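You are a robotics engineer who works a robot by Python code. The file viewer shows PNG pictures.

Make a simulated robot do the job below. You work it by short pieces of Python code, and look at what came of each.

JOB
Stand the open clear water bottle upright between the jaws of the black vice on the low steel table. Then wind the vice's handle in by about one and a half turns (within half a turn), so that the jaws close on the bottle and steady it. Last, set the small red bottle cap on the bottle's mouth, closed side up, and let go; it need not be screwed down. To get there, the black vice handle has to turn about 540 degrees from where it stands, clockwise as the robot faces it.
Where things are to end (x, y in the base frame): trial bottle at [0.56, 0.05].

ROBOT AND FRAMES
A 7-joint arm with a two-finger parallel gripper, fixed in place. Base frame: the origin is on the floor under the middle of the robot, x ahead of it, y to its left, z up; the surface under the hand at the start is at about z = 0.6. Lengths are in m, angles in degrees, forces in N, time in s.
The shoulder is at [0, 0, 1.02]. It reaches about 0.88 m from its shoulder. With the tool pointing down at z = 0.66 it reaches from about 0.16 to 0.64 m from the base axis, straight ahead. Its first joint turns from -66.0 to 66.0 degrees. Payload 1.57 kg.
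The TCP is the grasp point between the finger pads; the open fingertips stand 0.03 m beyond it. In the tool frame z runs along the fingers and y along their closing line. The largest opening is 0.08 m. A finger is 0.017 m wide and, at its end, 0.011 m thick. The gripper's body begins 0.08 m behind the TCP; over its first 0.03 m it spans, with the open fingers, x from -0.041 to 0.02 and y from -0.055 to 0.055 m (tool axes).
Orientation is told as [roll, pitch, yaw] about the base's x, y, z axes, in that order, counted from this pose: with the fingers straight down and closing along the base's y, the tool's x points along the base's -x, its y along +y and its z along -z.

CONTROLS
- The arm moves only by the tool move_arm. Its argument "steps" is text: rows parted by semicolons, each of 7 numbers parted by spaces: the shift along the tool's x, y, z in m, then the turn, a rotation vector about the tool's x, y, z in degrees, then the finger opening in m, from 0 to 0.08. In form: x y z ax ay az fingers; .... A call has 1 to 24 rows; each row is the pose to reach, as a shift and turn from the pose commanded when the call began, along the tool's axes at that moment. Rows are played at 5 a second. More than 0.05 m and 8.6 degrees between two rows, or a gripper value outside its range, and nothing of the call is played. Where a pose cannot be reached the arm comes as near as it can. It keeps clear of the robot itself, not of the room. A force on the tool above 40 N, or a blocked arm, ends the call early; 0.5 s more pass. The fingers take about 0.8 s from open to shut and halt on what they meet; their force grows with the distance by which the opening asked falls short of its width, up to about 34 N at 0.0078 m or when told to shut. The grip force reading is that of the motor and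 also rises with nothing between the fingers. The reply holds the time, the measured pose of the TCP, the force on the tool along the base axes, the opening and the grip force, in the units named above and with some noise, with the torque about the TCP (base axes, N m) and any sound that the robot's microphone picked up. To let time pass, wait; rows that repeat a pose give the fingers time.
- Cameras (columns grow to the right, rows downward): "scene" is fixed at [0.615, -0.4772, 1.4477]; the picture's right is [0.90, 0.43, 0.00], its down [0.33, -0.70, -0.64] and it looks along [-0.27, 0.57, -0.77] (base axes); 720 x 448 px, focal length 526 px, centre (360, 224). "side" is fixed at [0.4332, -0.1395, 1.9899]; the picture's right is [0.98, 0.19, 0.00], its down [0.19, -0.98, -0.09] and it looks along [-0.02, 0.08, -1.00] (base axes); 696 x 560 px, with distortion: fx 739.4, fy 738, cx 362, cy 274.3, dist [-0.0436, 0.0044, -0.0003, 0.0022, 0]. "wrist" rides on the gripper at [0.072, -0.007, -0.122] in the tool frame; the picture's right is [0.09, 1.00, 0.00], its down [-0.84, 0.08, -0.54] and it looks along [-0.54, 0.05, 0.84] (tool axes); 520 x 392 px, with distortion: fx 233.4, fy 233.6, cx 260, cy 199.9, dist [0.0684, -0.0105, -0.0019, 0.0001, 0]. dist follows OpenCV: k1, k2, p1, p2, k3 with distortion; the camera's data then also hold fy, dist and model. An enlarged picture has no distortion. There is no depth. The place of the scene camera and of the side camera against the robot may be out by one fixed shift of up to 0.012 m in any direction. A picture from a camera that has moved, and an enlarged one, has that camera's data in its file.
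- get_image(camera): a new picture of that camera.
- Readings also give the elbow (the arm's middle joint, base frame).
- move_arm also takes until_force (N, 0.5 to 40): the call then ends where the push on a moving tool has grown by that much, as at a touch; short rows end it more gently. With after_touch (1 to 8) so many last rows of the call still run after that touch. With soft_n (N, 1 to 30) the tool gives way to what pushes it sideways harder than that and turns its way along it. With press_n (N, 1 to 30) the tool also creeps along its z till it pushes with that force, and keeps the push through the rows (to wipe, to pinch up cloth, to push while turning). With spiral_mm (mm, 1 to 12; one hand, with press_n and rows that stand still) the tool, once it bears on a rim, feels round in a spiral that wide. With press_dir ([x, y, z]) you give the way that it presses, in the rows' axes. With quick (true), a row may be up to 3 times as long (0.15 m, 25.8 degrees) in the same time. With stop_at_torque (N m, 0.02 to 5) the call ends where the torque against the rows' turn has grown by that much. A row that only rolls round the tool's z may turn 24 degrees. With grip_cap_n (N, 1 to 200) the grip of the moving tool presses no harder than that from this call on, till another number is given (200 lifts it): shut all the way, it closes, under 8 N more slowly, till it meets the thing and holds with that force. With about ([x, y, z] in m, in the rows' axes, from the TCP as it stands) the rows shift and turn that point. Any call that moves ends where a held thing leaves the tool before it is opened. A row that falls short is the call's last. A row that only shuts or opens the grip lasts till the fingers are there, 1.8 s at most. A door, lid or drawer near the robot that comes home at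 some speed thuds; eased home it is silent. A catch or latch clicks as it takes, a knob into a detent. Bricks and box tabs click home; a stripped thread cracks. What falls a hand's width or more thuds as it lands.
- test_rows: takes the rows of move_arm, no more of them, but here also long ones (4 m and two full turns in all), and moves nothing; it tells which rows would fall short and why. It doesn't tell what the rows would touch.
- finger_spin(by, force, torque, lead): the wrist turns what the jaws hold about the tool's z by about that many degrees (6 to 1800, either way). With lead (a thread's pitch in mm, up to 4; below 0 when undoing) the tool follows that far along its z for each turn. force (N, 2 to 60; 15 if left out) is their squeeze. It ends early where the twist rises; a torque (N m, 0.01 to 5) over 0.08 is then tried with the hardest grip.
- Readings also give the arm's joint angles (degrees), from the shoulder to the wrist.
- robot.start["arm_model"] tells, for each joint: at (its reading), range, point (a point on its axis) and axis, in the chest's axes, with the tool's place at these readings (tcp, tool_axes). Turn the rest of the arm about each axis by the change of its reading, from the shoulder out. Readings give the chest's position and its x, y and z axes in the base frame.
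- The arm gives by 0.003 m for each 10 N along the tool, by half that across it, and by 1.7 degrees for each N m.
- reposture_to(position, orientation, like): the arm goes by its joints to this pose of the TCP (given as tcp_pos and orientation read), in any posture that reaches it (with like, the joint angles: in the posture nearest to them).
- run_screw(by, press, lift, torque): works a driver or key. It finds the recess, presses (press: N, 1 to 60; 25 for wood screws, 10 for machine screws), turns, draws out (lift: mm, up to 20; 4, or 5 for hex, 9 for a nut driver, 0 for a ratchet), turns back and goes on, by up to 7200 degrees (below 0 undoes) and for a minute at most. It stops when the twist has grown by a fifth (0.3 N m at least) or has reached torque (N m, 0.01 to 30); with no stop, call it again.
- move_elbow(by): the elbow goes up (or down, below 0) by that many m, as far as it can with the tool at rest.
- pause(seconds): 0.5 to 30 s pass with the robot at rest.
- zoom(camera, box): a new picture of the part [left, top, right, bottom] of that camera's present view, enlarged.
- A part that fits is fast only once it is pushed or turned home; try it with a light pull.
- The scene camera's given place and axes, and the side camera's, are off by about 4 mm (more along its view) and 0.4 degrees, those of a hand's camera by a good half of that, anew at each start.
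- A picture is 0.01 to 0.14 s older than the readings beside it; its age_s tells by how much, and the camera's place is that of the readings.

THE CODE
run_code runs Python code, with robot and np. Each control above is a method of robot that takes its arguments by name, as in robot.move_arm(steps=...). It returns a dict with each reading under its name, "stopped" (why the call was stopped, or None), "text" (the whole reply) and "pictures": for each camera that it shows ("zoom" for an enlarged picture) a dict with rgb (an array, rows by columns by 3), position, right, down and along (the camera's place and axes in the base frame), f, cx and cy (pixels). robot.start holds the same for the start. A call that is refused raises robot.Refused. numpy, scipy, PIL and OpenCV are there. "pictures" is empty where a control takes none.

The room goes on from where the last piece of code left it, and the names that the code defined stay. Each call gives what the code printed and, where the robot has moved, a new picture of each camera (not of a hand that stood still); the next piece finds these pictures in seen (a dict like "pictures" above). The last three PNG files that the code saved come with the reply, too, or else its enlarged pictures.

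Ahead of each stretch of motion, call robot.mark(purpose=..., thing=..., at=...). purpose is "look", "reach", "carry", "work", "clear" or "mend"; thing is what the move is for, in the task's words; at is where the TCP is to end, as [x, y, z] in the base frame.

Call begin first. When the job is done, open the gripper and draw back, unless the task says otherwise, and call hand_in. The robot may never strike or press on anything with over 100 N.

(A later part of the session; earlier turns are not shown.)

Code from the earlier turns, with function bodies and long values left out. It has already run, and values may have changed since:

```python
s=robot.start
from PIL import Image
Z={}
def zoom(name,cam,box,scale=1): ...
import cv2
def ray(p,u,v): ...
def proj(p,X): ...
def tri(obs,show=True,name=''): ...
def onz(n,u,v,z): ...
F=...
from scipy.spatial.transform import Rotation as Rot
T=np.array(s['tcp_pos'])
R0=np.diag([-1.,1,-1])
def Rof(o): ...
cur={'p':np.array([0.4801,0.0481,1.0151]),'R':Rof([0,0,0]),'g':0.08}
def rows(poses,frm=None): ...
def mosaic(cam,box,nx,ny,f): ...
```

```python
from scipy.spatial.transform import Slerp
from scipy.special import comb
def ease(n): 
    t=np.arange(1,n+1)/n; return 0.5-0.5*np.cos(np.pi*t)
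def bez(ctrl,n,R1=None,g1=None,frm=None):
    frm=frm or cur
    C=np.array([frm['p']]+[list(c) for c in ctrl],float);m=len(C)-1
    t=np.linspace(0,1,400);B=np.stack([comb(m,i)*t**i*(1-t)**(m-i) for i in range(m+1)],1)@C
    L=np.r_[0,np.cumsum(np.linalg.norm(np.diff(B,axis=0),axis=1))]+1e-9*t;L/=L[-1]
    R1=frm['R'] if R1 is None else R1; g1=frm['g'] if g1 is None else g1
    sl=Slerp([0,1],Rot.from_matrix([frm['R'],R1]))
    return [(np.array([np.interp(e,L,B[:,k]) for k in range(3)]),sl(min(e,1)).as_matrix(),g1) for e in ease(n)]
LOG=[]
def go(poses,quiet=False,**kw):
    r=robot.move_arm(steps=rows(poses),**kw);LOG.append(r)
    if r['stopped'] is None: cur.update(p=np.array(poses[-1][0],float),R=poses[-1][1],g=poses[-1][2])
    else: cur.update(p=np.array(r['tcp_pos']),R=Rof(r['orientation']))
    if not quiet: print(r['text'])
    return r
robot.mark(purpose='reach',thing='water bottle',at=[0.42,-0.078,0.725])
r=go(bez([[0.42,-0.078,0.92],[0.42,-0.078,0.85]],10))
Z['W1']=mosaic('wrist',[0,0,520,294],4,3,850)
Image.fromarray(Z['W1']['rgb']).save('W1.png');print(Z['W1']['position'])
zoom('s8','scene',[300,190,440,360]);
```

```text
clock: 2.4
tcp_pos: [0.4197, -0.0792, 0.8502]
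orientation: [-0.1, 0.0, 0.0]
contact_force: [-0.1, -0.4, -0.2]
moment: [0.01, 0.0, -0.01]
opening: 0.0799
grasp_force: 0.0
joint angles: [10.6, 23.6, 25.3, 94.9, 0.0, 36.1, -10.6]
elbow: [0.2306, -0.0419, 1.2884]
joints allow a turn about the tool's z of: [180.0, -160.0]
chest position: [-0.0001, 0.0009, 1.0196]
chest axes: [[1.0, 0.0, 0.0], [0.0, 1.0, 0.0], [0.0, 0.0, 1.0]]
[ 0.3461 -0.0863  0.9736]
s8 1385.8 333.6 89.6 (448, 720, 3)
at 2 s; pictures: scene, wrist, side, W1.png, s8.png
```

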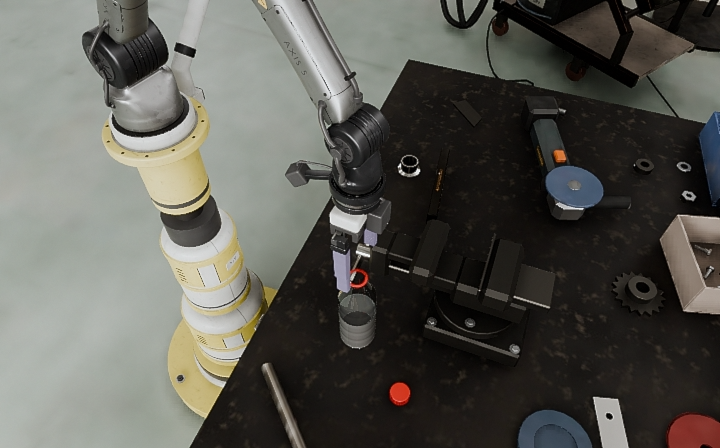

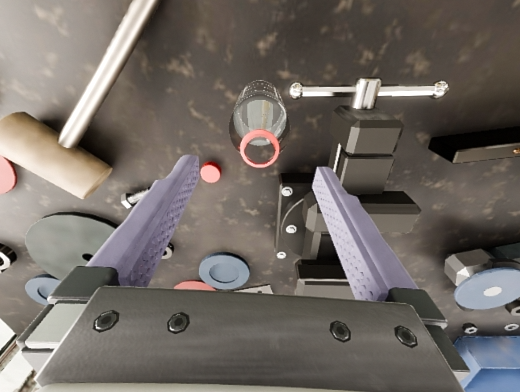

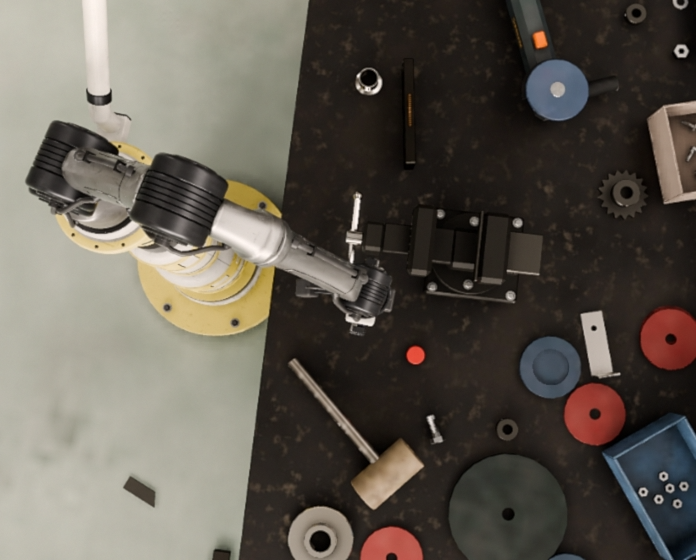

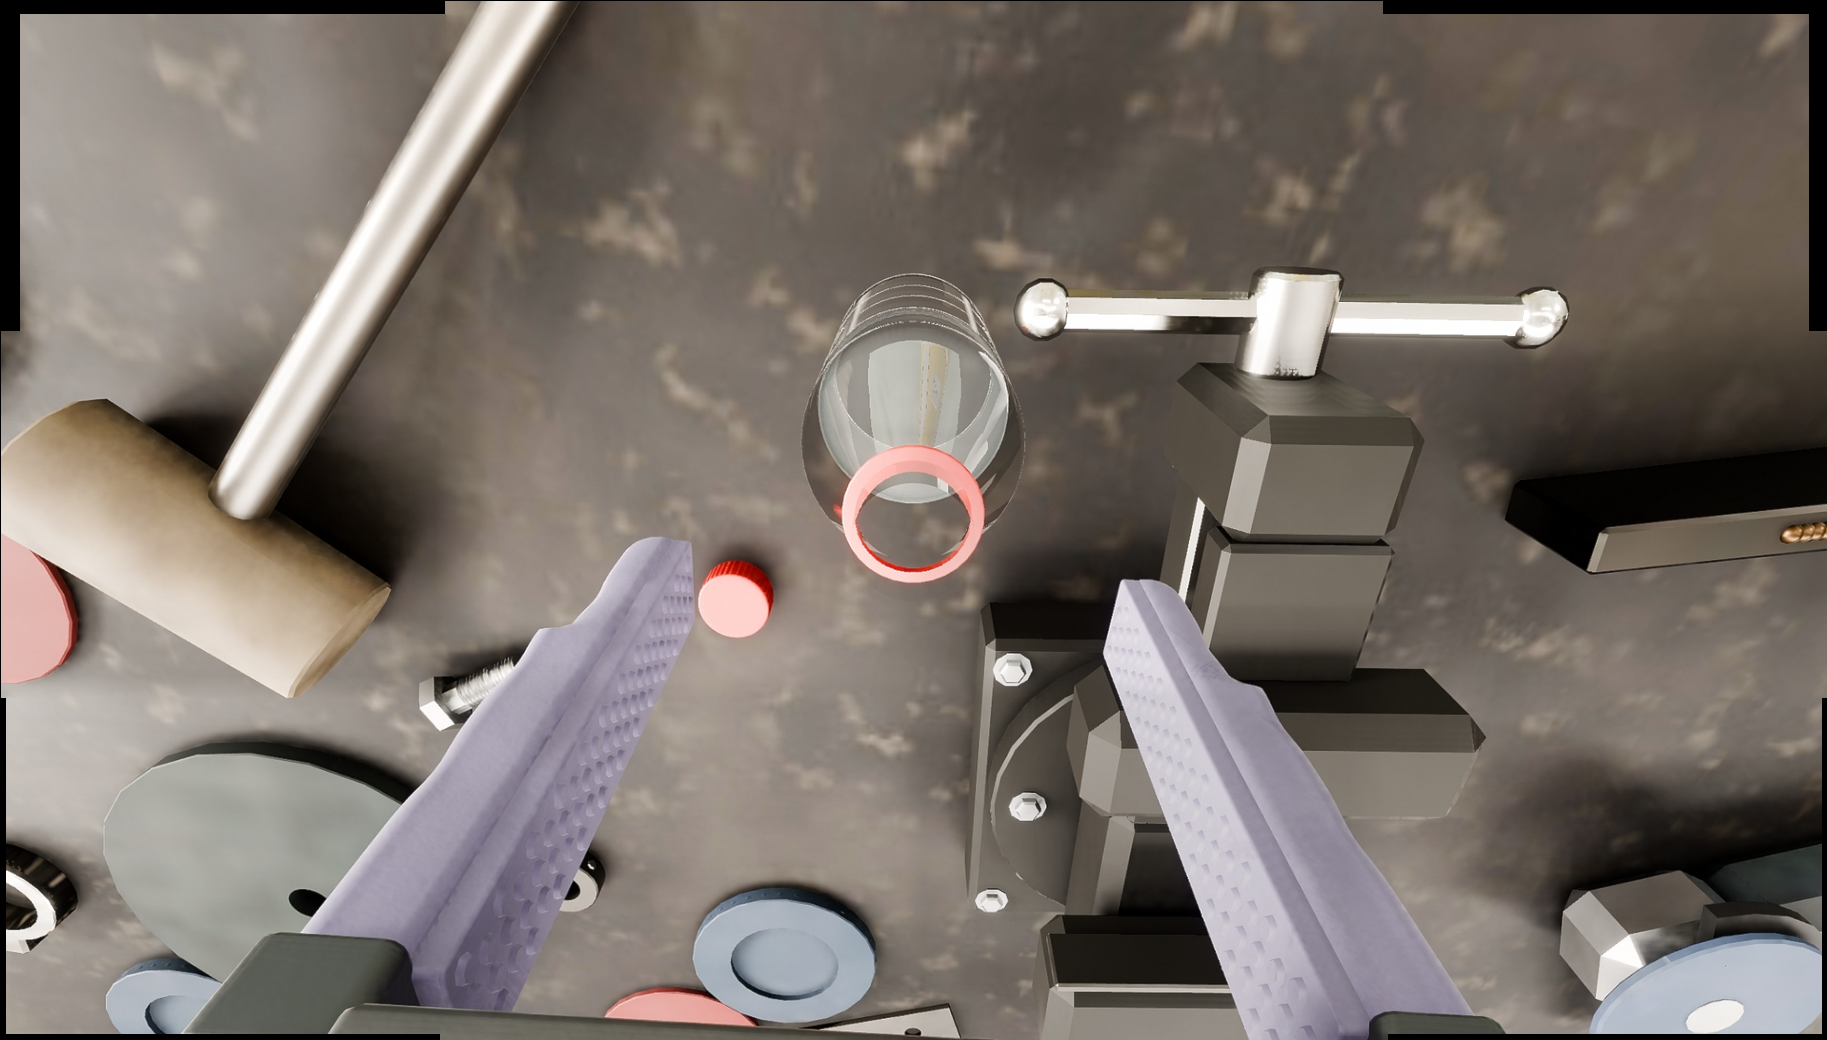

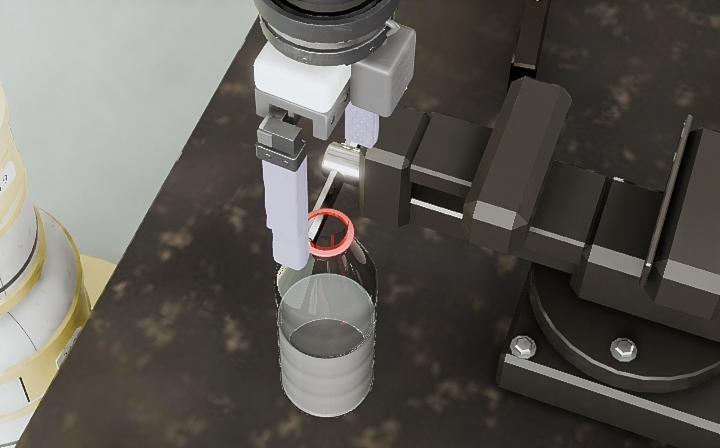

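```python
from scipy.optimize import least_squares
def rect(p,z=0.6,x0=0.25,x1=1.05,y0=-0.45,y1=0.6,res=0.001):
    xs=np.arange(x0,x1,res);ys=np.arange(y0,y1,res);X,Y=np.meshgrid(xs,ys)
    P=np.stack([X.ravel(),Y.ravel(),np.full(X.size,z)],1)
    uv=proj(p,P).astype(np.float32); uv[(P-p['position'])@p['along']<0.02]=-10
    g=cv2.cvtColor(p['rgb'],cv2.COLOR_RGB2GRAY).astype(np.float32)
    im=cv2.remap(g,uv[:,0].reshape(X.shape),uv[:,1].reshape(X.shape),cv2.INTER_LINEAR)
    l=np.log(im+8);return cv2.GaussianBlur(l,(0,0),1.2)-cv2.GaussianBlur(l,(0,0),8),im
RT=rect(Z['T0'])
TM={}
def match(name,thr=0.85):
    B,braw=rect(Z[name]);A,araw=RT;h=22;m=16;n=0
    for i in range(h+m,A.shape[0]-h-m,30):
        for j in range(h+m,A.shape[1]-h-m,30):
            a=A[i-h:i+h+1,j-h:j+h+1];b=B[i-h-m:i+h+m+1,j-h-m:j+h+m+1]
            if a.min()<-0.2 or a.max()>0.5 or a.std()<0.02 or braw[i-h:i+h+1,j-h:j+h+1].min()<3:continue
            c=cv2.matchTemplate(b,a,cv2.TM_CCOEFF_NORMED);k=np.unravel_index(c.argmax(),c.shape)
            if c[k]<thr or min(k)==0 or max(k)==2*m:continue
            dy=0.5*(c[k[0]-1,k[1]]-c[k[0]+1,k[1]])/(c[k[0]-1,k[1]]+c[k[0]+1,k[1]]-2*c[k]);dx=0.5*(c[k[0],k[1]-1]-c[k[0],k[1]+1])/(c[k[0],k[1]-1]+c[k[0],k[1]+1]-2*c[k])
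            Pa=np.array([0.25+j*.001,-0.45+i*.001,0.6]);Pb=Pa+[(k[1]+dx-m)*.001,(k[0]+dy-m)*.001,0]
            TM.setdefault((i,j),{'T0':proj(Z['T0'],Pa)[0]})[name]=proj(Z[name],Pb)[0];n+=1
    print(name,n)
for k in('S0','W0','W1'):match(k)
print({k:Z['W1'][k] for k in('position','right','down','along')})
for i in range(3):
    q=robot.get_image(camera='wrist');print(q['pictures']['wrist']['position'],q.get('tcp_pos'))
print(r['pictures']['wrist']['position'])
zoom('t4','side',[395,190,550,310]);
zoom('s9','scene',[310,225,430,300]);
```

```text
S0 151
W0 109
W1 34
{'position': array([ 0.3461, -0.0863,  0.9736]), 'right': array([-0.0928,  0.9956,  0.0021]), 'down': array([0.8371, 0.0769, 0.5416]), 'along': array([ 0.5391,  0.052 , -0.8406])}
[ 0.3461 -0.0863  0.9736] None
[ 0.3461 -0.0863  0.9736] None
[ 0.3461 -0.0863  0.9736] None
Traceback (most recent call last):
  File "code10", line 27, in <module>
    print(r['pictures']['wrist']['position'])
          ~~~~~~~~~~~~~^^^^^^^^^
KeyError: 'wrist'
at 2 s; pictures: none, as the robot has not moved
```

```python
zoom('t4','side',[395,190,550,310]);
zoom('s9','scene',[310,225,430,300]);
WP={'W0':(np.array([0.4805,0.0478,1.0151]),Rof([0,0,0])),'W1':(np.array([0.4200,-0.0787,0.8501]),Rof([0,0,0]))}
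for k in('w1','w2','w3','w4','w5'): WP[k]='W0'
Mt=np.array([0.072,-0.007,-0.122])
def axes(p): return np.stack([p['right'],p['down'],p['along']],1)
MR=Rot.from_matrix([R0.T@axes(Z[k]) for k in('W0','W1')]).mean().as_matrix()
F['mouth']+= [('W1',913.5,521)]
F['ballL']+=[('W1',1537,317.5)];F['ballR']+=[('W1',1042,309.5)]
F['cap']+=[('W1',734,605.5)];F['boltA']+=[('W1',1028,807)]
F['boltC']=[('S0',667,905),('T0',568,864),('W1',1013,670)]
F['boltD']=[('S0',951,998),('T0',802,891),('W1',992,902)]
F['grind']=[('S0',1155,438),('T0',943,273),('W0',1387,727)]
F['gear']=[('S0',1389,789),('T0',1149,583),('W0',1088,848)]
F['hole']=[('S0',1274,1230),('T0',1051,989),('W0',764,796)]
F['collar']=[('T0',793,1292),('W0',450,639)]
F['disc']=[('T0',796,1547),('W0',241,656)]
F['rdisc']=[('T0',1283,1021),('W0',771,927)]
F['collar2']=[('S0',1396,368),('T0',1182,41),('W0',1526,837)]
CTRL=[('s7',381,227,'W0',[0,0.0405,0.03])]
def cam(n,x=None):
    x=XS if x is None else x
    p=dict(Z[n]);c=n[0].lower()
    if c in'st':
        o=0 if c=='s' else 6
        A=Rot.from_rotvec(x[o+3:o+6]).as_matrix()@axes(p);pos=p['position']+x[o:o+3]
    else:
        w=WP[n] if isinstance(WP[n],str) else n
        tp,tR=WP[w]
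        if w in WV:
            o=19+6*WV.index(w);tp=tp+x[o:o+3];tR=Rot.from_rotvec(x[o+3:o+6]).as_matrix()@tR
        A=tR@Rot.from_rotvec(x[15:18]).as_matrix()@MR;pos=tp+tR@(Mt+x[12:15])
    p.update(position=pos,right=A[:,0],down=A[:,1],along=A[:,2]);return p
def solve():
    global XS
    names=set(n for o in F.values() for n,_,_ in o)|set(n for d in TM.values() for n in d)|set(c[0] for c in CTRL)
    keys=list(TM);tv={n:(np.array([i for i,k in enumerate(keys) if n in TM[k]]),np.array([TM[k][n] for k in keys if n in TM[k]])) for n in set(n for d in TM.values() for n in d)}
    def res(x):
        C={n:cam(n,x) for n in names};out=[]
        S=np.zeros((len(keys),2));N=np.zeros(len(keys));PP={}
        for n,(ix,uv) in tv.items():
            p=C[n];d=np.c_[(uv[:,0]-p['cx'])/p['f'],(uv[:,1]-p['cy'])/p['f'],np.ones(len(uv))]@axes(p).T
            P=(p['position']+d*((0.6+x[18]-p['position'][2])/d[:,2])[:,None])[:,:2];PP[n]=P;S[ix]+=P;N[ix]+=1
        for n,(ix,uv) in tv.items(): out.append(((PP[n]-(S/N[:,None])[ix])/0.0004).ravel())
        for k,o in F.items():
            if k.startswith('plate'):continue
            X=tri([(C[n],u,v) for n,u,v in o],False)
            for n,u,v in o:
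                a,d=ray(C[n],u,v);out.append(np.cross(d,X-a)/0.0006)
        for n,u,v,w,loc in CTRL:
            a,d=ray(C[n],u,v);out.append(np.cross(d,WP[w][0]+WP[w][1]@loc-a)/0.002)
        # wrist sees fingertips symmetric
        tp,tR=WP['W0'];e=[]
        for (u,v),sy in(((693,578),-1),((1112,617),1)):
            a,d=ray(cam('W0',np.r_[x[:19],np.zeros(len(x)-19)]),u,v);X=a+d*((tp[2]-0.03-a[2])/d[2]);e.append(X-tp)
        out.append([(e[0][1]+e[1][1])/2/0.0005,(e[0][0]+e[1][0])/2/0.001])
        dg=np.radians
        out+=[x[0:3]/0.008,x[3:6]/dg(0.4),x[6:9]/0.008,x[9:12]/dg(0.4),x[12:15]/0.0025,x[15:18]/dg(0.25),[x[18]/0.003]]
        for i in range(len(WV)): out+=[x[19+6*i:22+6*i]/0.0005,x[22+6*i:25+6*i]/dg(0.08)]
        return np.concatenate(out)
    sol=least_squares(res,np.zeros(19+6*len(WV)),loss='soft_l1',x_scale=0.001);XS=sol.x
    print('rms',np.sqrt(np.mean(sol.fun**2)),'median',np.median(abs(sol.fun)))
    for n,o in(('scene',0),('side',6),('wrist',12))+tuple((w,19+6*i) for i,w in enumerate(WV)): print(n,(XS[o:o+3]*1000).round(1),np.degrees(XS[o+3:o+6]).round(2))
    print('table',0.6+XS[18])
WV=['W0','W1'];solve()
def T3(o,name='',show=True): return tri([(cam(n),u,v) for n,u,v in o],show,name=name)
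for k,o in F.items(): T3(o,k)
```

```text
t4 3313.7 -148.1 390.2 (562, 696, 3)
s9 3141.2 300.3 -6.0 (448, 720, 3)
rms 1.2669865103532367 median 0.15911333884954804
scene [-0.7 -0.6 12.7] [-0.18 -0.1   0.09]
side [-3.1 -1.7  2.3] [0.16 0.14 0.2 ]
wrist [0.6 1.3 2.3] [-0.07  0.06 -0.23]
W0 [ 0.3 -0.6 -0.5] [-0.01 -0.02 -0.  ]
W1 [-0.4  0.6  0.3] [0.01 0.02 0.02]
table 0.6012481271852315
mouth [ 0.4175 -0.0768  0.7833] res mm [[0.2, -0.1, -0.1], [0.1, -0.1, -0.0], [-0.6, 0.1, -0.0], [0.4, 0.1, 0.1]]
ballL [0.3707 0.1089 0.6908] res mm [[0.1, -0.1, -0.1], [0.2, -0.5, -0.1], [-0.2, 0.4, 0.1], [-0.2, 0.2, 0.1]]
ballR [ 0.3833 -0.0408  0.6892] res mm [[1.0, 0.4, -0.1], [-0.4, -0.0, 0.0], [-0.3, -0.5, 0.1], [-0.3, 0.1, -0.0]]
cap [ 0.5301 -0.1492  0.6158] res mm [[-0.1, 0.1, 0.1], [-0.0, -0.5, 0.0], [0.1, 0.1, -0.0], [0.0, 0.2, -0.0]]
boltA [ 0.5948 -0.0062  0.6671] res mm [[0.0, 0.4, 0.2], [0.4, -0.1, 0.0], [-0.2, -0.1, -0.1], [-0.1, -0.2, -0.2]]
boltB [0.5852 0.1091 0.6665] res mm [[-0.0, -0.2, -0.0], [0.0, 0.2, 0.0]]
anvR [0.7009 0.0268 0.745 ] res mm [[-0.7, -0.3, -0.3], [0.5, 0.4, 0.2], [0.2, -0.1, 0.2]]
anvL [0.6957 0.0938 0.744 ] res mm [[-0.5, -0.5, -0.4], [-0.0, -0.3, -0.1], [0.5, 0.8, 0.5]]
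plateR [ 0.5933 -0.0061  0.7693] res mm [[0.1, -0.9, -0.6], [-0.1, 3.0, 0.3], [0.1, -2.1, 0.3]]
plateL [0.5835 0.1098 0.7693] res mm [[-0.0, -0.0, -0.0], [0.0, -0.4, -0.1], [0.0, 0.4, 0.1]]
boltC [ 0.5343 -0.0209  0.6467] res mm [[-0.1, -0.0, -0.0], [0.1, 0.1, 0.0], [0.0, -0.1, -0.0]]
boltD [ 0.6776 -0.0093  0.6472] res mm [[-0.2, 0.1, 0.0], [0.3, -0.1, 0.0], [-0.1, -0.0, -0.1]]
grind [0.6891 0.376  0.6833] res mm [[-0.0, -0.1, -0.1], [0.0, -0.1, -0.0], [0.0, 0.1, 0.1]]
gear [0.8615 0.2263 0.6265] res mm [[0.2, 0.3, 0.3], [0.1, -0.3, -0.0], [-0.3, 0.0, -0.3]]
hole [ 0.8499 -0.0354  0.6047] res mm [[-0.1, 0.1, -0.0], [0.2, -0.2, 0.0], [-0.0, 0.2, -0.0]]
collar [ 0.7222 -0.2512  0.614 ] res mm [[0.1, 0.0, 0.0], [-0.1, -0.0, -0.0]]
disc [ 0.7517 -0.4024  0.6112] res mm [[-0.0, -0.0, -0.0], [0.0, 0.0, 0.0]]
rdisc [ 0.9937 -0.0279  0.6108] res mm [[0.1, 0.2, 0.0], [-0.1, -0.2, -0.0]]
collar2 [0.8284 0.5861 0.6132] res mm [[-0.1, 0.7, 0.9], [0.4, 0.0, 0.1], [-0.3, -0.7, -1.0]]
at 2 s; pictures: t4.png, s9.png
```

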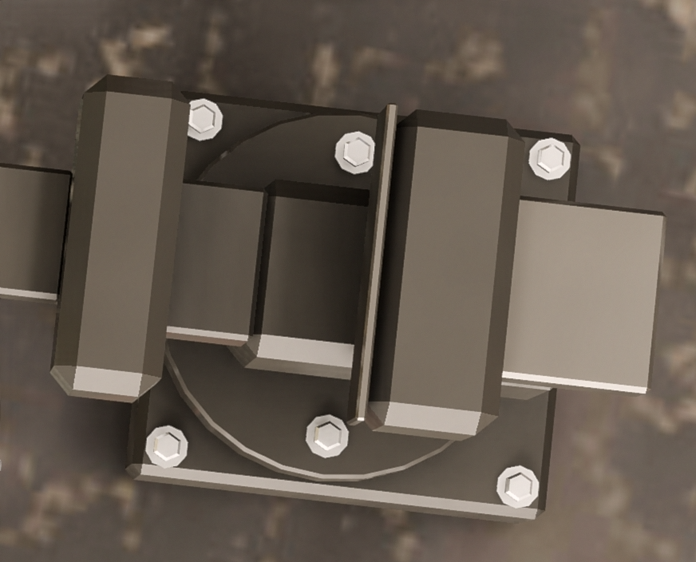

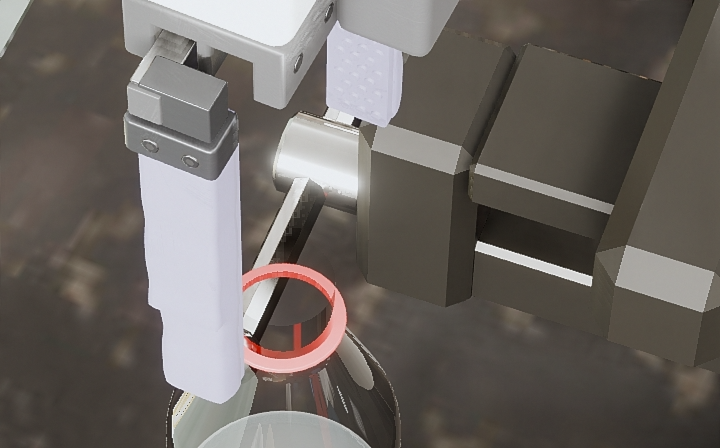

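```python
YAW=4.75;U=np.array([np.cos(np.radians(YAW)),np.sin(np.radians(YAW)),0]);V=np.array([-U[1],U[0],0]);HUB=np.array([0.377,0.0340,0.690])
def vf(X): d=np.array(X)-HUB; return np.array([d@U,d@V,X[2]]).round(4)
G={'slide':[('t4',248,333),('s4',301,294)],'body':[('t4',257,335),('s4',312,296)],'fj_in':[('t4',161,376),('s4',214,266)],
'fj_top1':[('t4',141,371),('s4',195,246)],'fj_top0':[('t4',75,366),('s4',133,229)],'fix_top':[('t4',388,403),('s4',429,320)],
'plate':[('t4',361,418),('s4',399,326)],'blk0':[('s3',290,211),('t3',296,326),('W1',1243,442)],'blk1':[('s3',372,235),('t3',375,334),('W1',1224,527)],
'blk0L':[('t3',307,208),('W1',1411,445)]}
for k,o in G.items(): print(vf(T3(o,k)))
print('plate faces',vf(onz(cam('t4'),371,260,0.769)),vf(onz(cam('t4'),383,260,0.769)))
print('hub',vf(onz(cam('t3'),195,280,0.69)),vf(onz(cam('t3'),283,287,0.69)),vf(onz(cam('t3'),265,248,0.69)),vf(onz(cam('t3'),260,323,0.69)))
print('bar',vf(onz(cam('t3'),231,160,0.69)),vf(onz(cam('t3'),262,163,0.69)),'ball',vf(onz(cam('t3'),232,59,0.69)),vf(onz(cam('t3'),282,63,0.69)))
def circ(c,r,n=90):
    a=np.linspace(0,2*np.pi,n);return np.array(c)+r*np.stack([np.cos(a),np.sin(a),0*a],1)
def over(n,curves,fn,crop=None,k=2):
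    im=cv2.resize(Z[n]['rgb'],None,fx=k,fy=k,interpolation=cv2.INTER_CUBIC)
    for c in curves:
        for u,v in proj(cam(n),c): cv2.circle(im,(int(round((u+.5)*k-.5)),int(round((v+.5)*k-.5))),1,(0,255,0),-1)
    if crop: im=im[crop[1]*k:crop[3]*k,crop[0]*k:crop[2]*k]
    Image.fromarray(im).save(fn)
B=np.array([0.4175,-0.0768])
cs=[circ([*B,0.7833],0.0165),circ([*B,0.601],0.030),circ([*B,0.735],0.031)]
over('s5',cs,'o1.png',[200,0,500,448],3);over('W1',cs,'o2.png',[760,240,1080,620],3)
```

```text
slide [0.5512 0.0209 0.7238] res mm [[-0.2, -0.1, -0.0], [0.2, 0.1, 0.0]]
[ 0.1725 -0.0275  0.7238]
body [0.5552 0.0208 0.7251] res mm [[-0.7, -0.2, -0.1], [0.7, 0.2, 0.1]]
[ 0.1765 -0.0279  0.7251]
fj_in [ 0.5191 -0.0057  0.7595] res mm [[-0.4, -0.1, -0.0], [0.4, 0.1, 0.0]]
[ 0.1383 -0.0514  0.7595]
fj_top1 [ 0.5106 -0.0064  0.7689] res mm [[-0.2, -0.1, -0.0], [0.2, 0.1, 0.0]]
[ 0.1298 -0.0514  0.7689]
fj_top0 [ 0.4861 -0.0094  0.7691] res mm [[-0.0, -0.0, -0.0], [0.0, 0.0, 0.0]]
[ 0.1051 -0.0523  0.7691]
fix_top [ 6.025e-01 -5.000e-04  7.699e-01] res mm [[-0.3, -0.1, -0.1], [0.3, 0.1, 0.1]]
[ 0.2219 -0.0531  0.7699]
plate [ 0.5934 -0.0081  0.7702] res mm [[-0.0, -0.0, -0.0], [0.0, 0.0, 0.0]]
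[ 0.2122 -0.0598  0.7702]
blk0 [0.4027 0.0144 0.7442] res mm [[0.2, 2.1, 1.4], [-0.5, 2.1, 0.3], [0.4, -4.2, -1.6]]
[ 0.024  -0.0216  0.7442]
blk1 [0.4272 0.017  0.7433] res mm [[-0.0, 2.3, 1.6], [0.1, 2.1, 0.3], [-0.1, -4.4, -1.9]]
[ 0.0486 -0.0211  0.7433]
blk0L [0.3987 0.0543 0.7445] res mm [[-0.4, 0.2, 0.0], [0.4, -0.2, -0.0]]
[0.0233 0.0184 0.7445]
plate faces [ 2.103e-01 -7.000e-04  7.690e-01] [ 2.147e-01 -2.000e-04  7.690e-01]
hub [-0.0121 -0.0009  0.69  ] [0.0172 0.     0.69  ] [0.0098 0.0124 0.69  ] [ 0.011  -0.0128  0.69  ]
bar [-0.0048  0.0405  0.69  ] [0.0056 0.0407 0.69  ] ball [-0.0083  0.0745  0.69  ] [0.0085 0.075  0.69  ]
at 2 s; pictures: o1.png, o2.png
```

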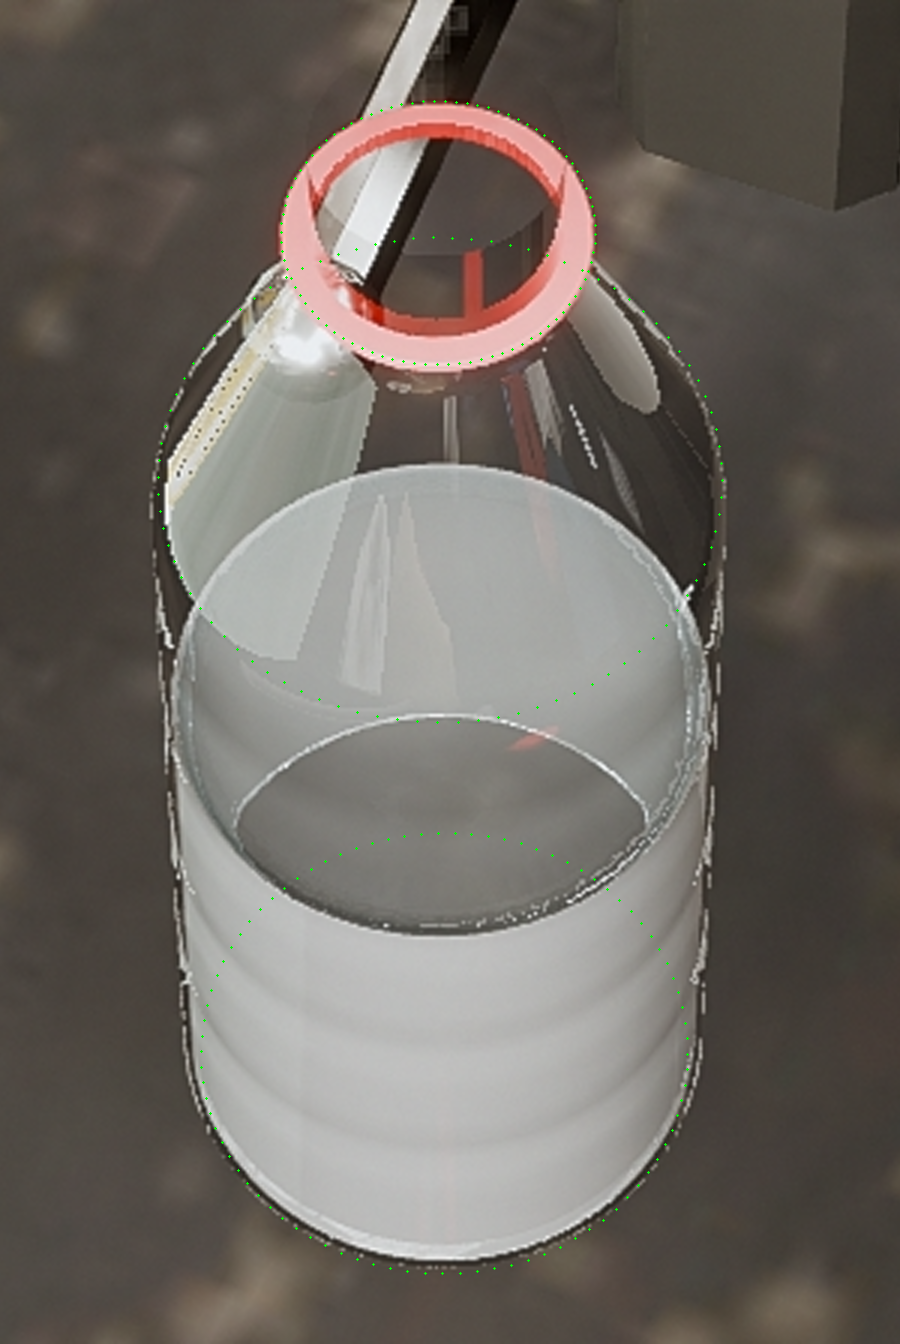

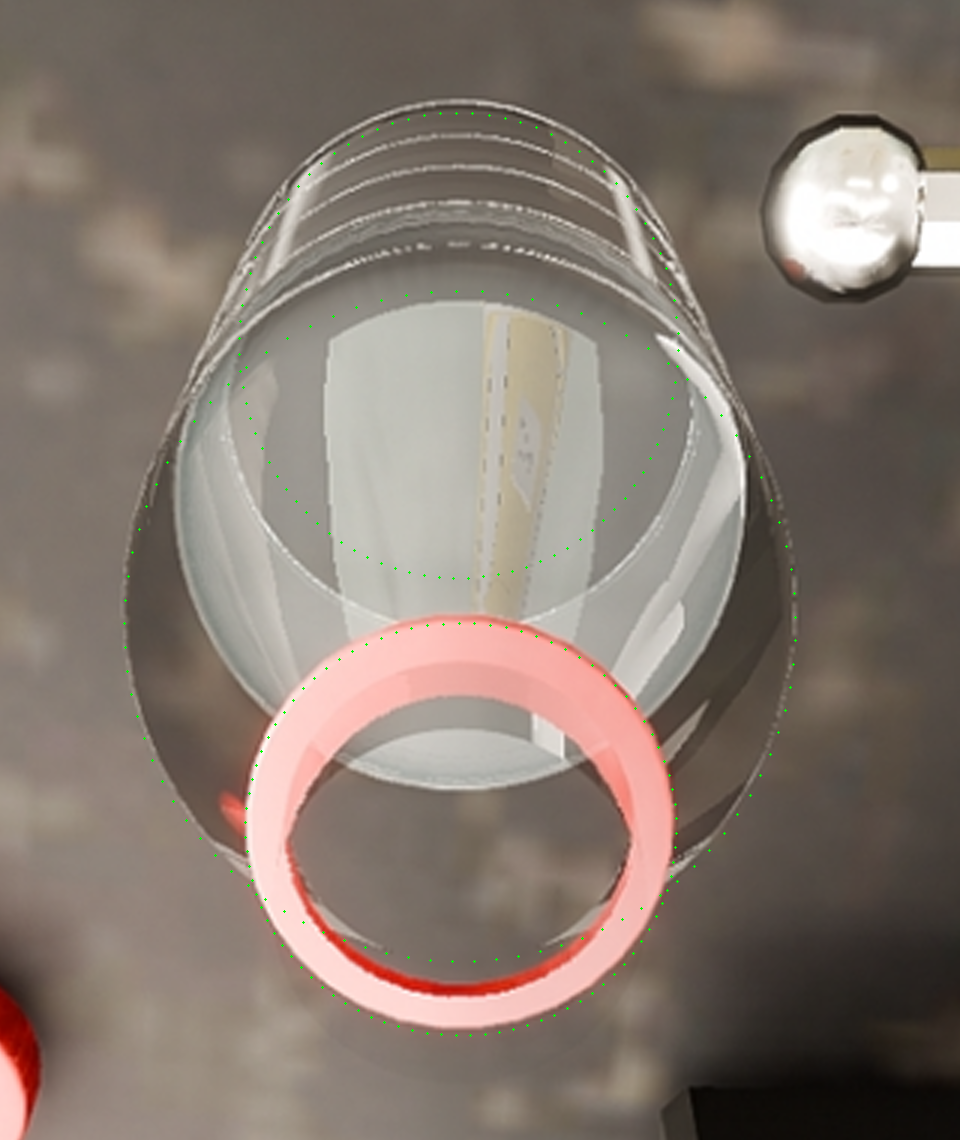

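```python
def enh(n,crop,fn,curves=(),k=4,lo=40,hi=110):
    im=Z[n]['rgb'].astype(np.float32);im=((im-lo)/(hi-lo)*255).clip(0,255).astype(np.uint8)
    im=cv2.resize(im,None,fx=k,fy=k,interpolation=cv2.INTER_CUBIC)
    for c in curves:
        for u,v in proj(cam(n),c): cv2.circle(im,(int(round((u+.5)*k-.5)),int(round((v+.5)*k-.5))),1,(0,255,0),-1)
    Image.fromarray(im[crop[1]*k:crop[3]*k,crop[0]*k:crop[2]*k]).save(fn)
zoom('w6','wrist',[217,120,304,186]);WP['w6']='W1'
cs=[circ([*B,0.800],0.0135,40),circ([*B,0.7833],0.0165,40)]
enh('s5',[270,0,430,140],'o1.png',cs,5)
enh('w6',[100,30,420,350],'o2.png',cs,3,70,170)
enh('w4',[30,80,300,330],'o3.png',cs,3,70,150)
```

```text
w6 1399.6 256.9 474.3 (392, 520, 3)
at 2 s; pictures: o1.png, o2.png, o3.png
```

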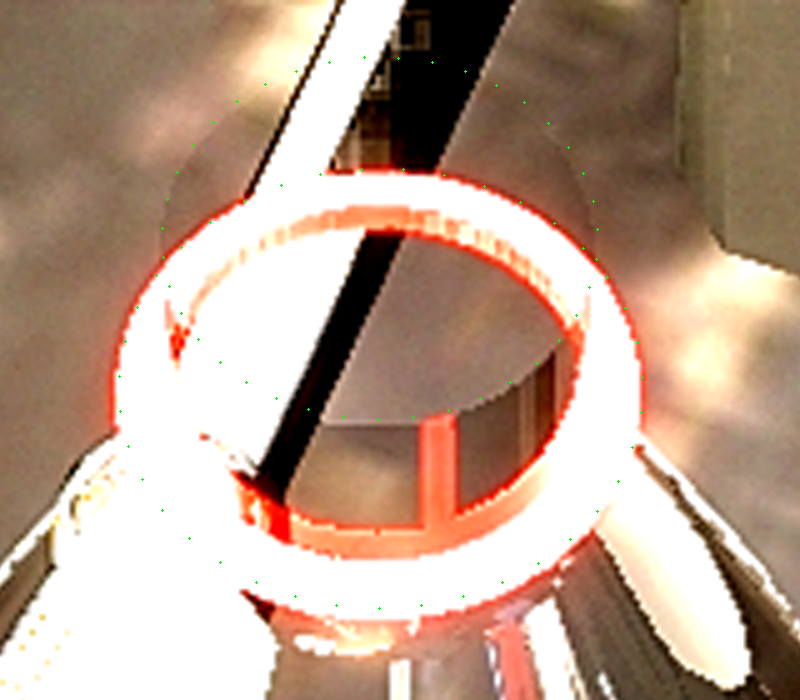

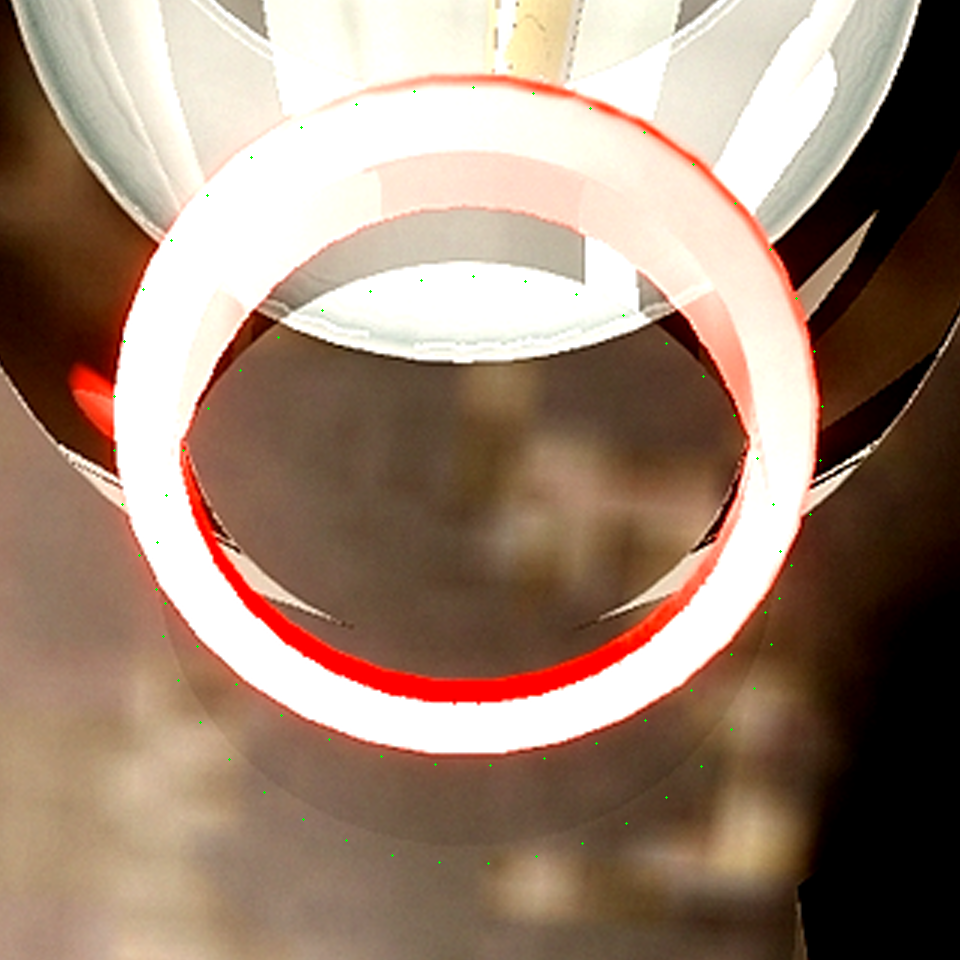

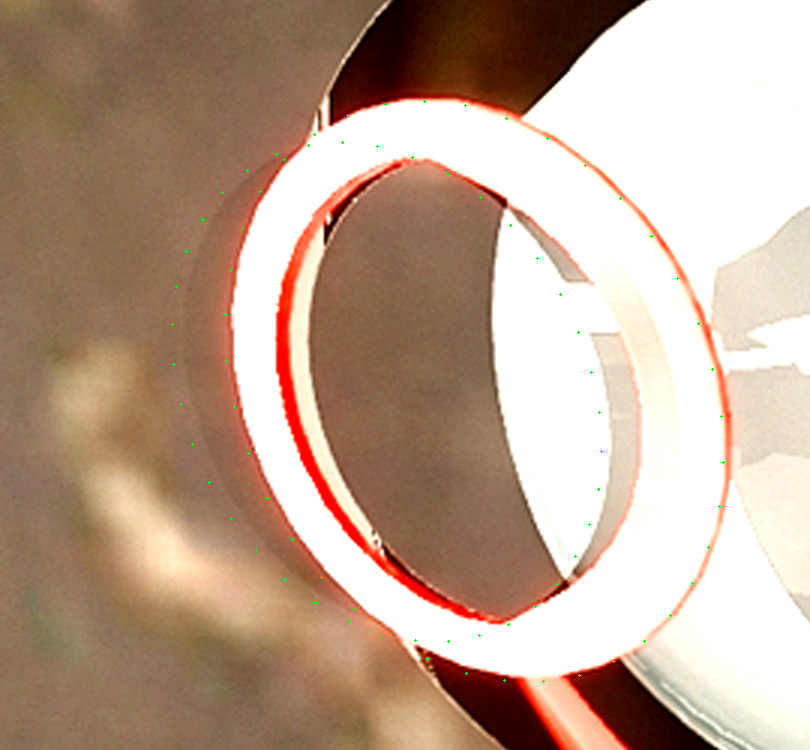

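```python
robot.mark(purpose='reach',thing='water bottle',at=[0.4175,-0.0768,0.730])
P=bez([[0.4175,-0.0768,0.82],[0.4175,-0.0768,0.80],[0.4175,-0.0768,0.730]],9)
P.append((P[-1][0],P[-1][1],0.0))
r=go(P,grip_cap_n=16)
zoom('s10','scene',[300,220,440,360]);
zoom('w7','wrist',[150,150,370,320]);
```

```text
clock: 5.7
tcp_pos: [0.4189, -0.0762, 0.7298]
orientation: [-0.1, 0.0, 0.0]
contact_force: [-0.6, 0.5, 0.5]
moment: [0.01, 0.01, 0.02]
opening: 0.0635
grasp_force: 13.9
joint angles: [10.5, 36.1, 32.1, 90.0, 0.1, 21.8, -10.5]
elbow: [0.2902, -0.0514, 1.2103]
joints allow a turn about the tool's z of: [180.0, -160.0]
chest position: [-0.0001, 0.0009, 1.0196]
chest axes: [[1.0, 0.0, 0.0], [0.0, 1.0, 0.0], [0.0, 0.0, 1.0]]
s10 1682.8 328.0 12.8 (448, 720, 3)
w7 544.3 260.0 115.6 (392, 520, 3)
at 6 s; pictures: scene, wrist, side, s10.png, w7.png
```

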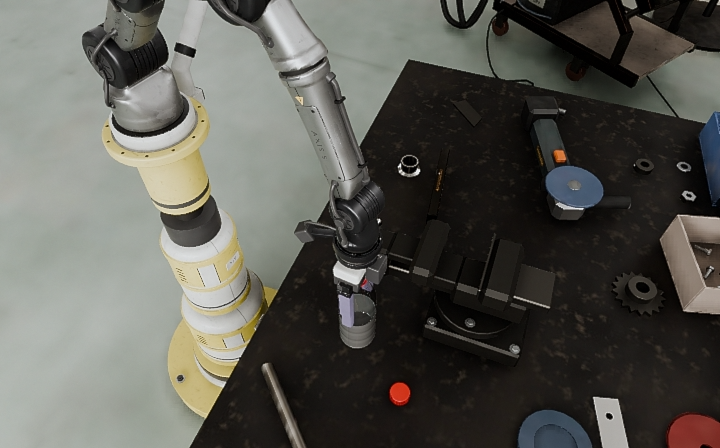

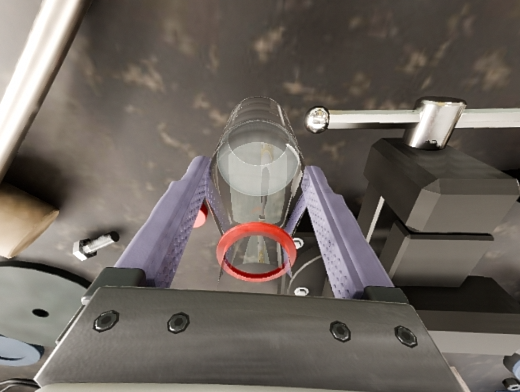

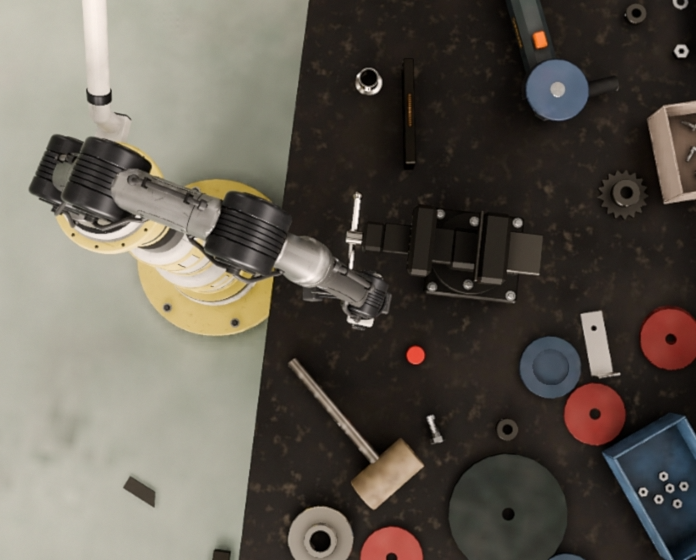

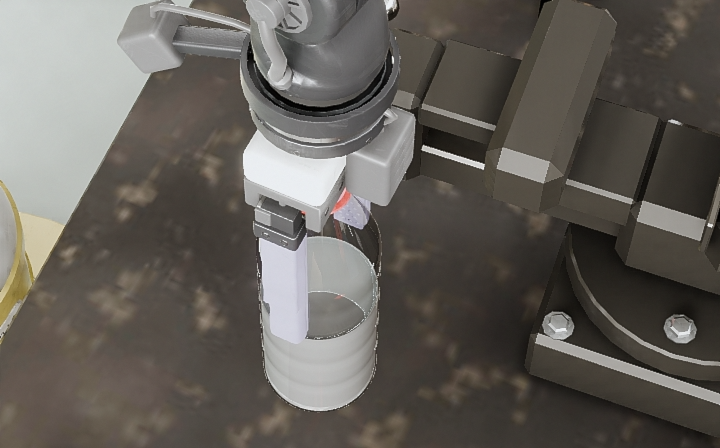

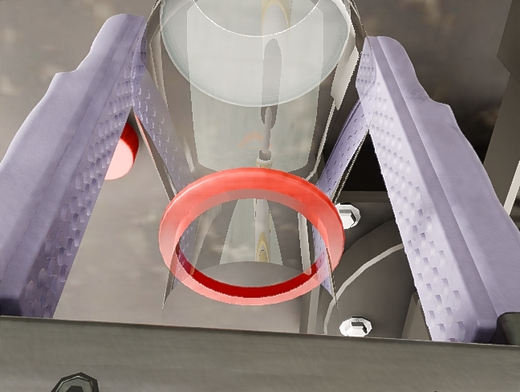

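```python
WP['w7']=(cur['p'].copy(),cur['R'])
over('w7',[circ([*B,0.7833],0.0165,60),circ([*B,0.7988],0.0135,40)],'o1.png')
tgt=HUB+0.176*U
P=bez([[0.418,-0.079,0.87],[0.44,-0.085,0.98],[tgt[0],tgt[1],0.965],[tgt[0],tgt[1],0.915]],18)
boxes=[(-0.012,0.017,0.084,0.70),(0.017,0.056,0.03,0.745),(0.05,0.21,0.035,0.725),(0.096,0.139,0.061,0.77),(0.21,0.27,0.061,0.772)]
def clear(p):
    u,v,z=vf(p);zb=z-0.130;m=9
    for u0,u1,hv,zt in boxes:
        dh=np.hypot(max(u0-u,0,u-u1),max(abs(v)-hv,0))-0.032
        m=min(m,np.hypot(max(dh,0),max(zb-zt,0)))
    return m
cl=[round(clear(p[0]),3) for p in P];print(cl)
print(robot.test_rows(steps=rows(P))['text'])
if min(cl[6:])>0.012:
    robot.mark(purpose='carry',thing='water bottle',at=[float(tgt[0]),float(tgt[1]),0.854])
    r=go(P)
    zoom('s11','scene',[400,170,540,310]);
    zoom('w8','wrist',[150,60,370,300]);WP['w8']=(cur['p'].copy(),cur['R'])
```

```text
[np.float64(0.001), np.float64(0.001), np.float64(0.002), np.float64(0.002), np.float64(0.003), np.float64(0.004), np.float64(0.018), np.float64(0.033), np.float64(0.018), np.float64(0.025), np.float64(0.04), np.float64(0.047), np.float64(0.047), np.float64(0.043), np.float64(0.034), np.float64(0.024), np.float64(0.016), np.float64(0.013)]
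every row is in reach
clock: 9.8
tcp_pos: [0.5531, 0.0471, 0.9158]
orientation: [-0.1, 0.1, 0.0]
contact_force: [-0.2, 0.3, -2.7]
moment: [-0.03, -0.03, 0.0]
opening: 0.0639
grasp_force: 14.2
joint angles: [-5.0, 41.0, 11.9, 65.4, 0.0, 61.8, 5.0]
elbow: [0.2822, 0.0254, 1.2485]
joints allow a turn about the tool's z of: [160.0, -170.0]
chest position: [-0.0001, 0.0009, 1.0196]
chest axes: [[1.0, 0.0, 0.0], [0.0, 1.0, 0.0], [0.0, 0.0, 1.0]]
s11 1682.8 8.0 172.8 (448, 720, 3)
w8 388.4 259.9 226.6 (392, 520, 3)
at 10 s; pictures: scene, wrist, side, o1.png, s11.png, w8.png
```

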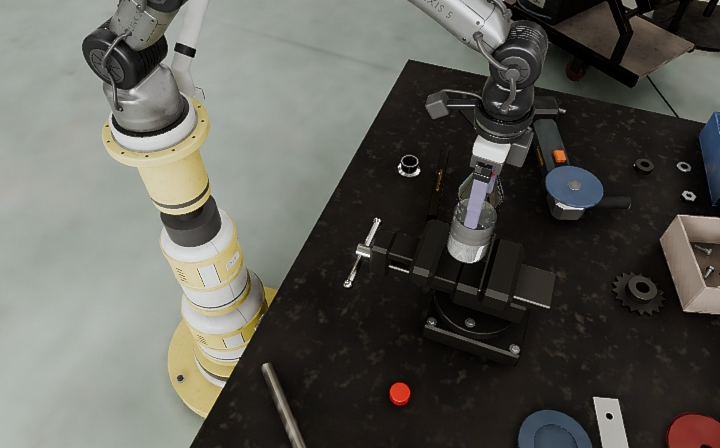

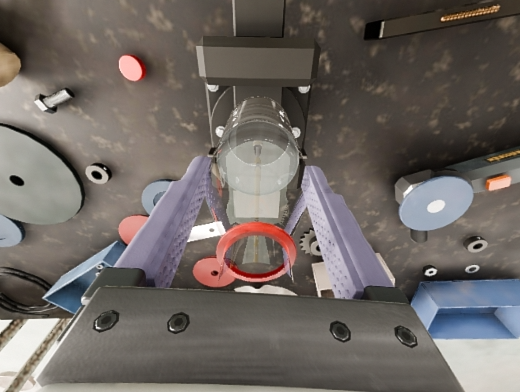

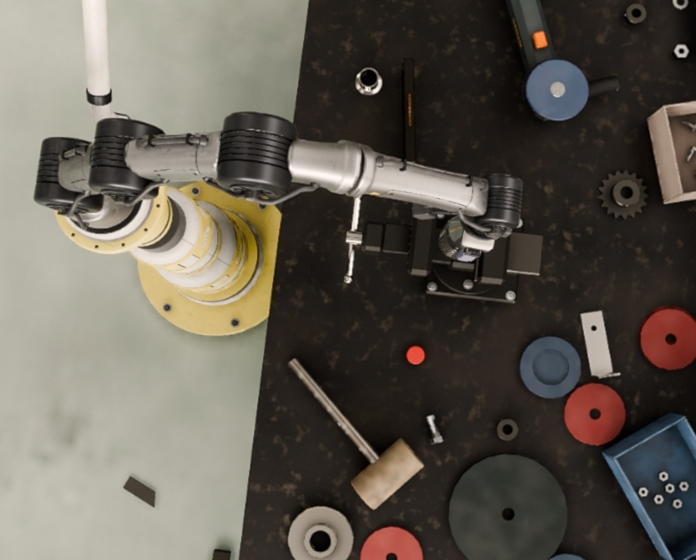

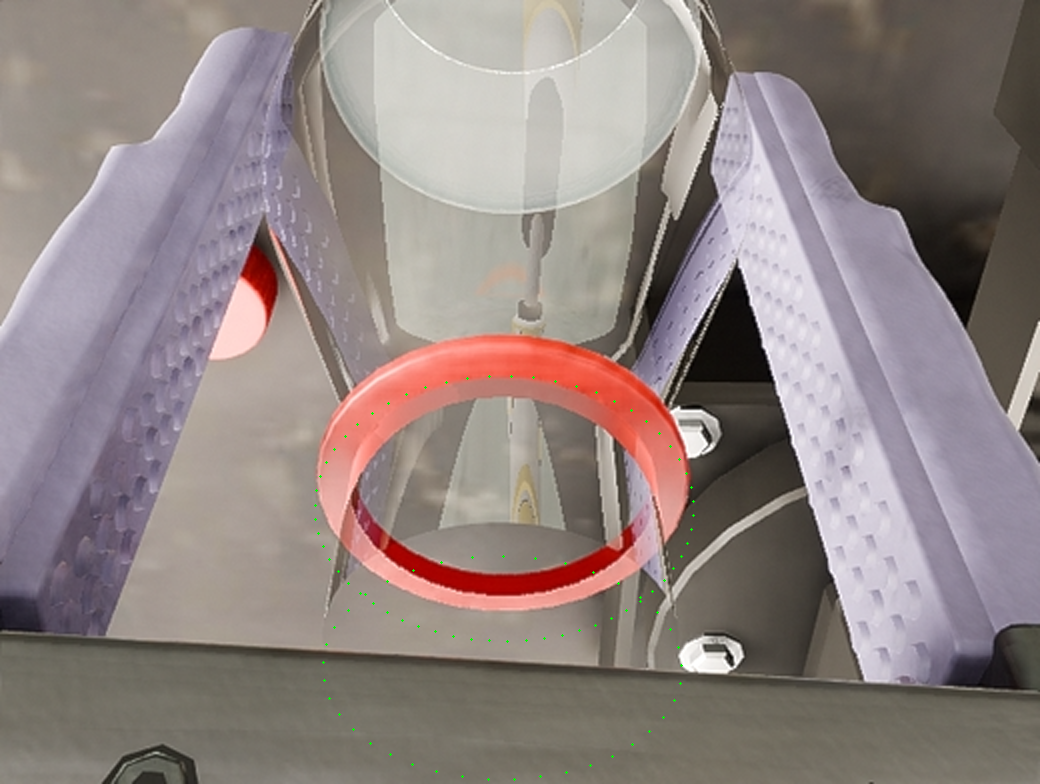

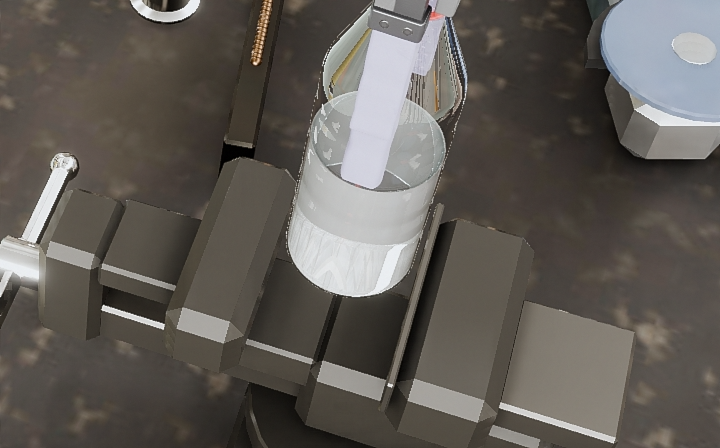

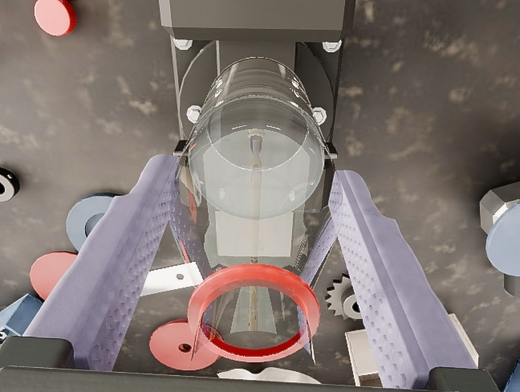

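```python
zoom('s12','scene',[415,205,535,280]);zoom('t5','side',[405,195,521,288]);
Z['W2']=mosaic('wrist',[0,0,520,294],4,3,850);WP['W2']=(cur['p'].copy(),cur['R']);WP['w8']='W2'
c=cur['p']
cs=[circ([c[0],c[1],c[2]-0.126],0.0315,60),circ([c[0],c[1],c[2]+0.005],0.0315,60)]
over('s12',cs,'o1.png',[100,0,600,448]);over('t5',cs,'o2.png',[100,50,600,500]);over('W2',cs,'o3.png',[650,150,1200,750])
```

```text
s12 3141.2 -326.9 113.5 (448, 720, 3)
t5 4432.8 -258.1 478.0 (562, 696, 3)
at 10 s; pictures: o1.png, o2.png, o3.png
```

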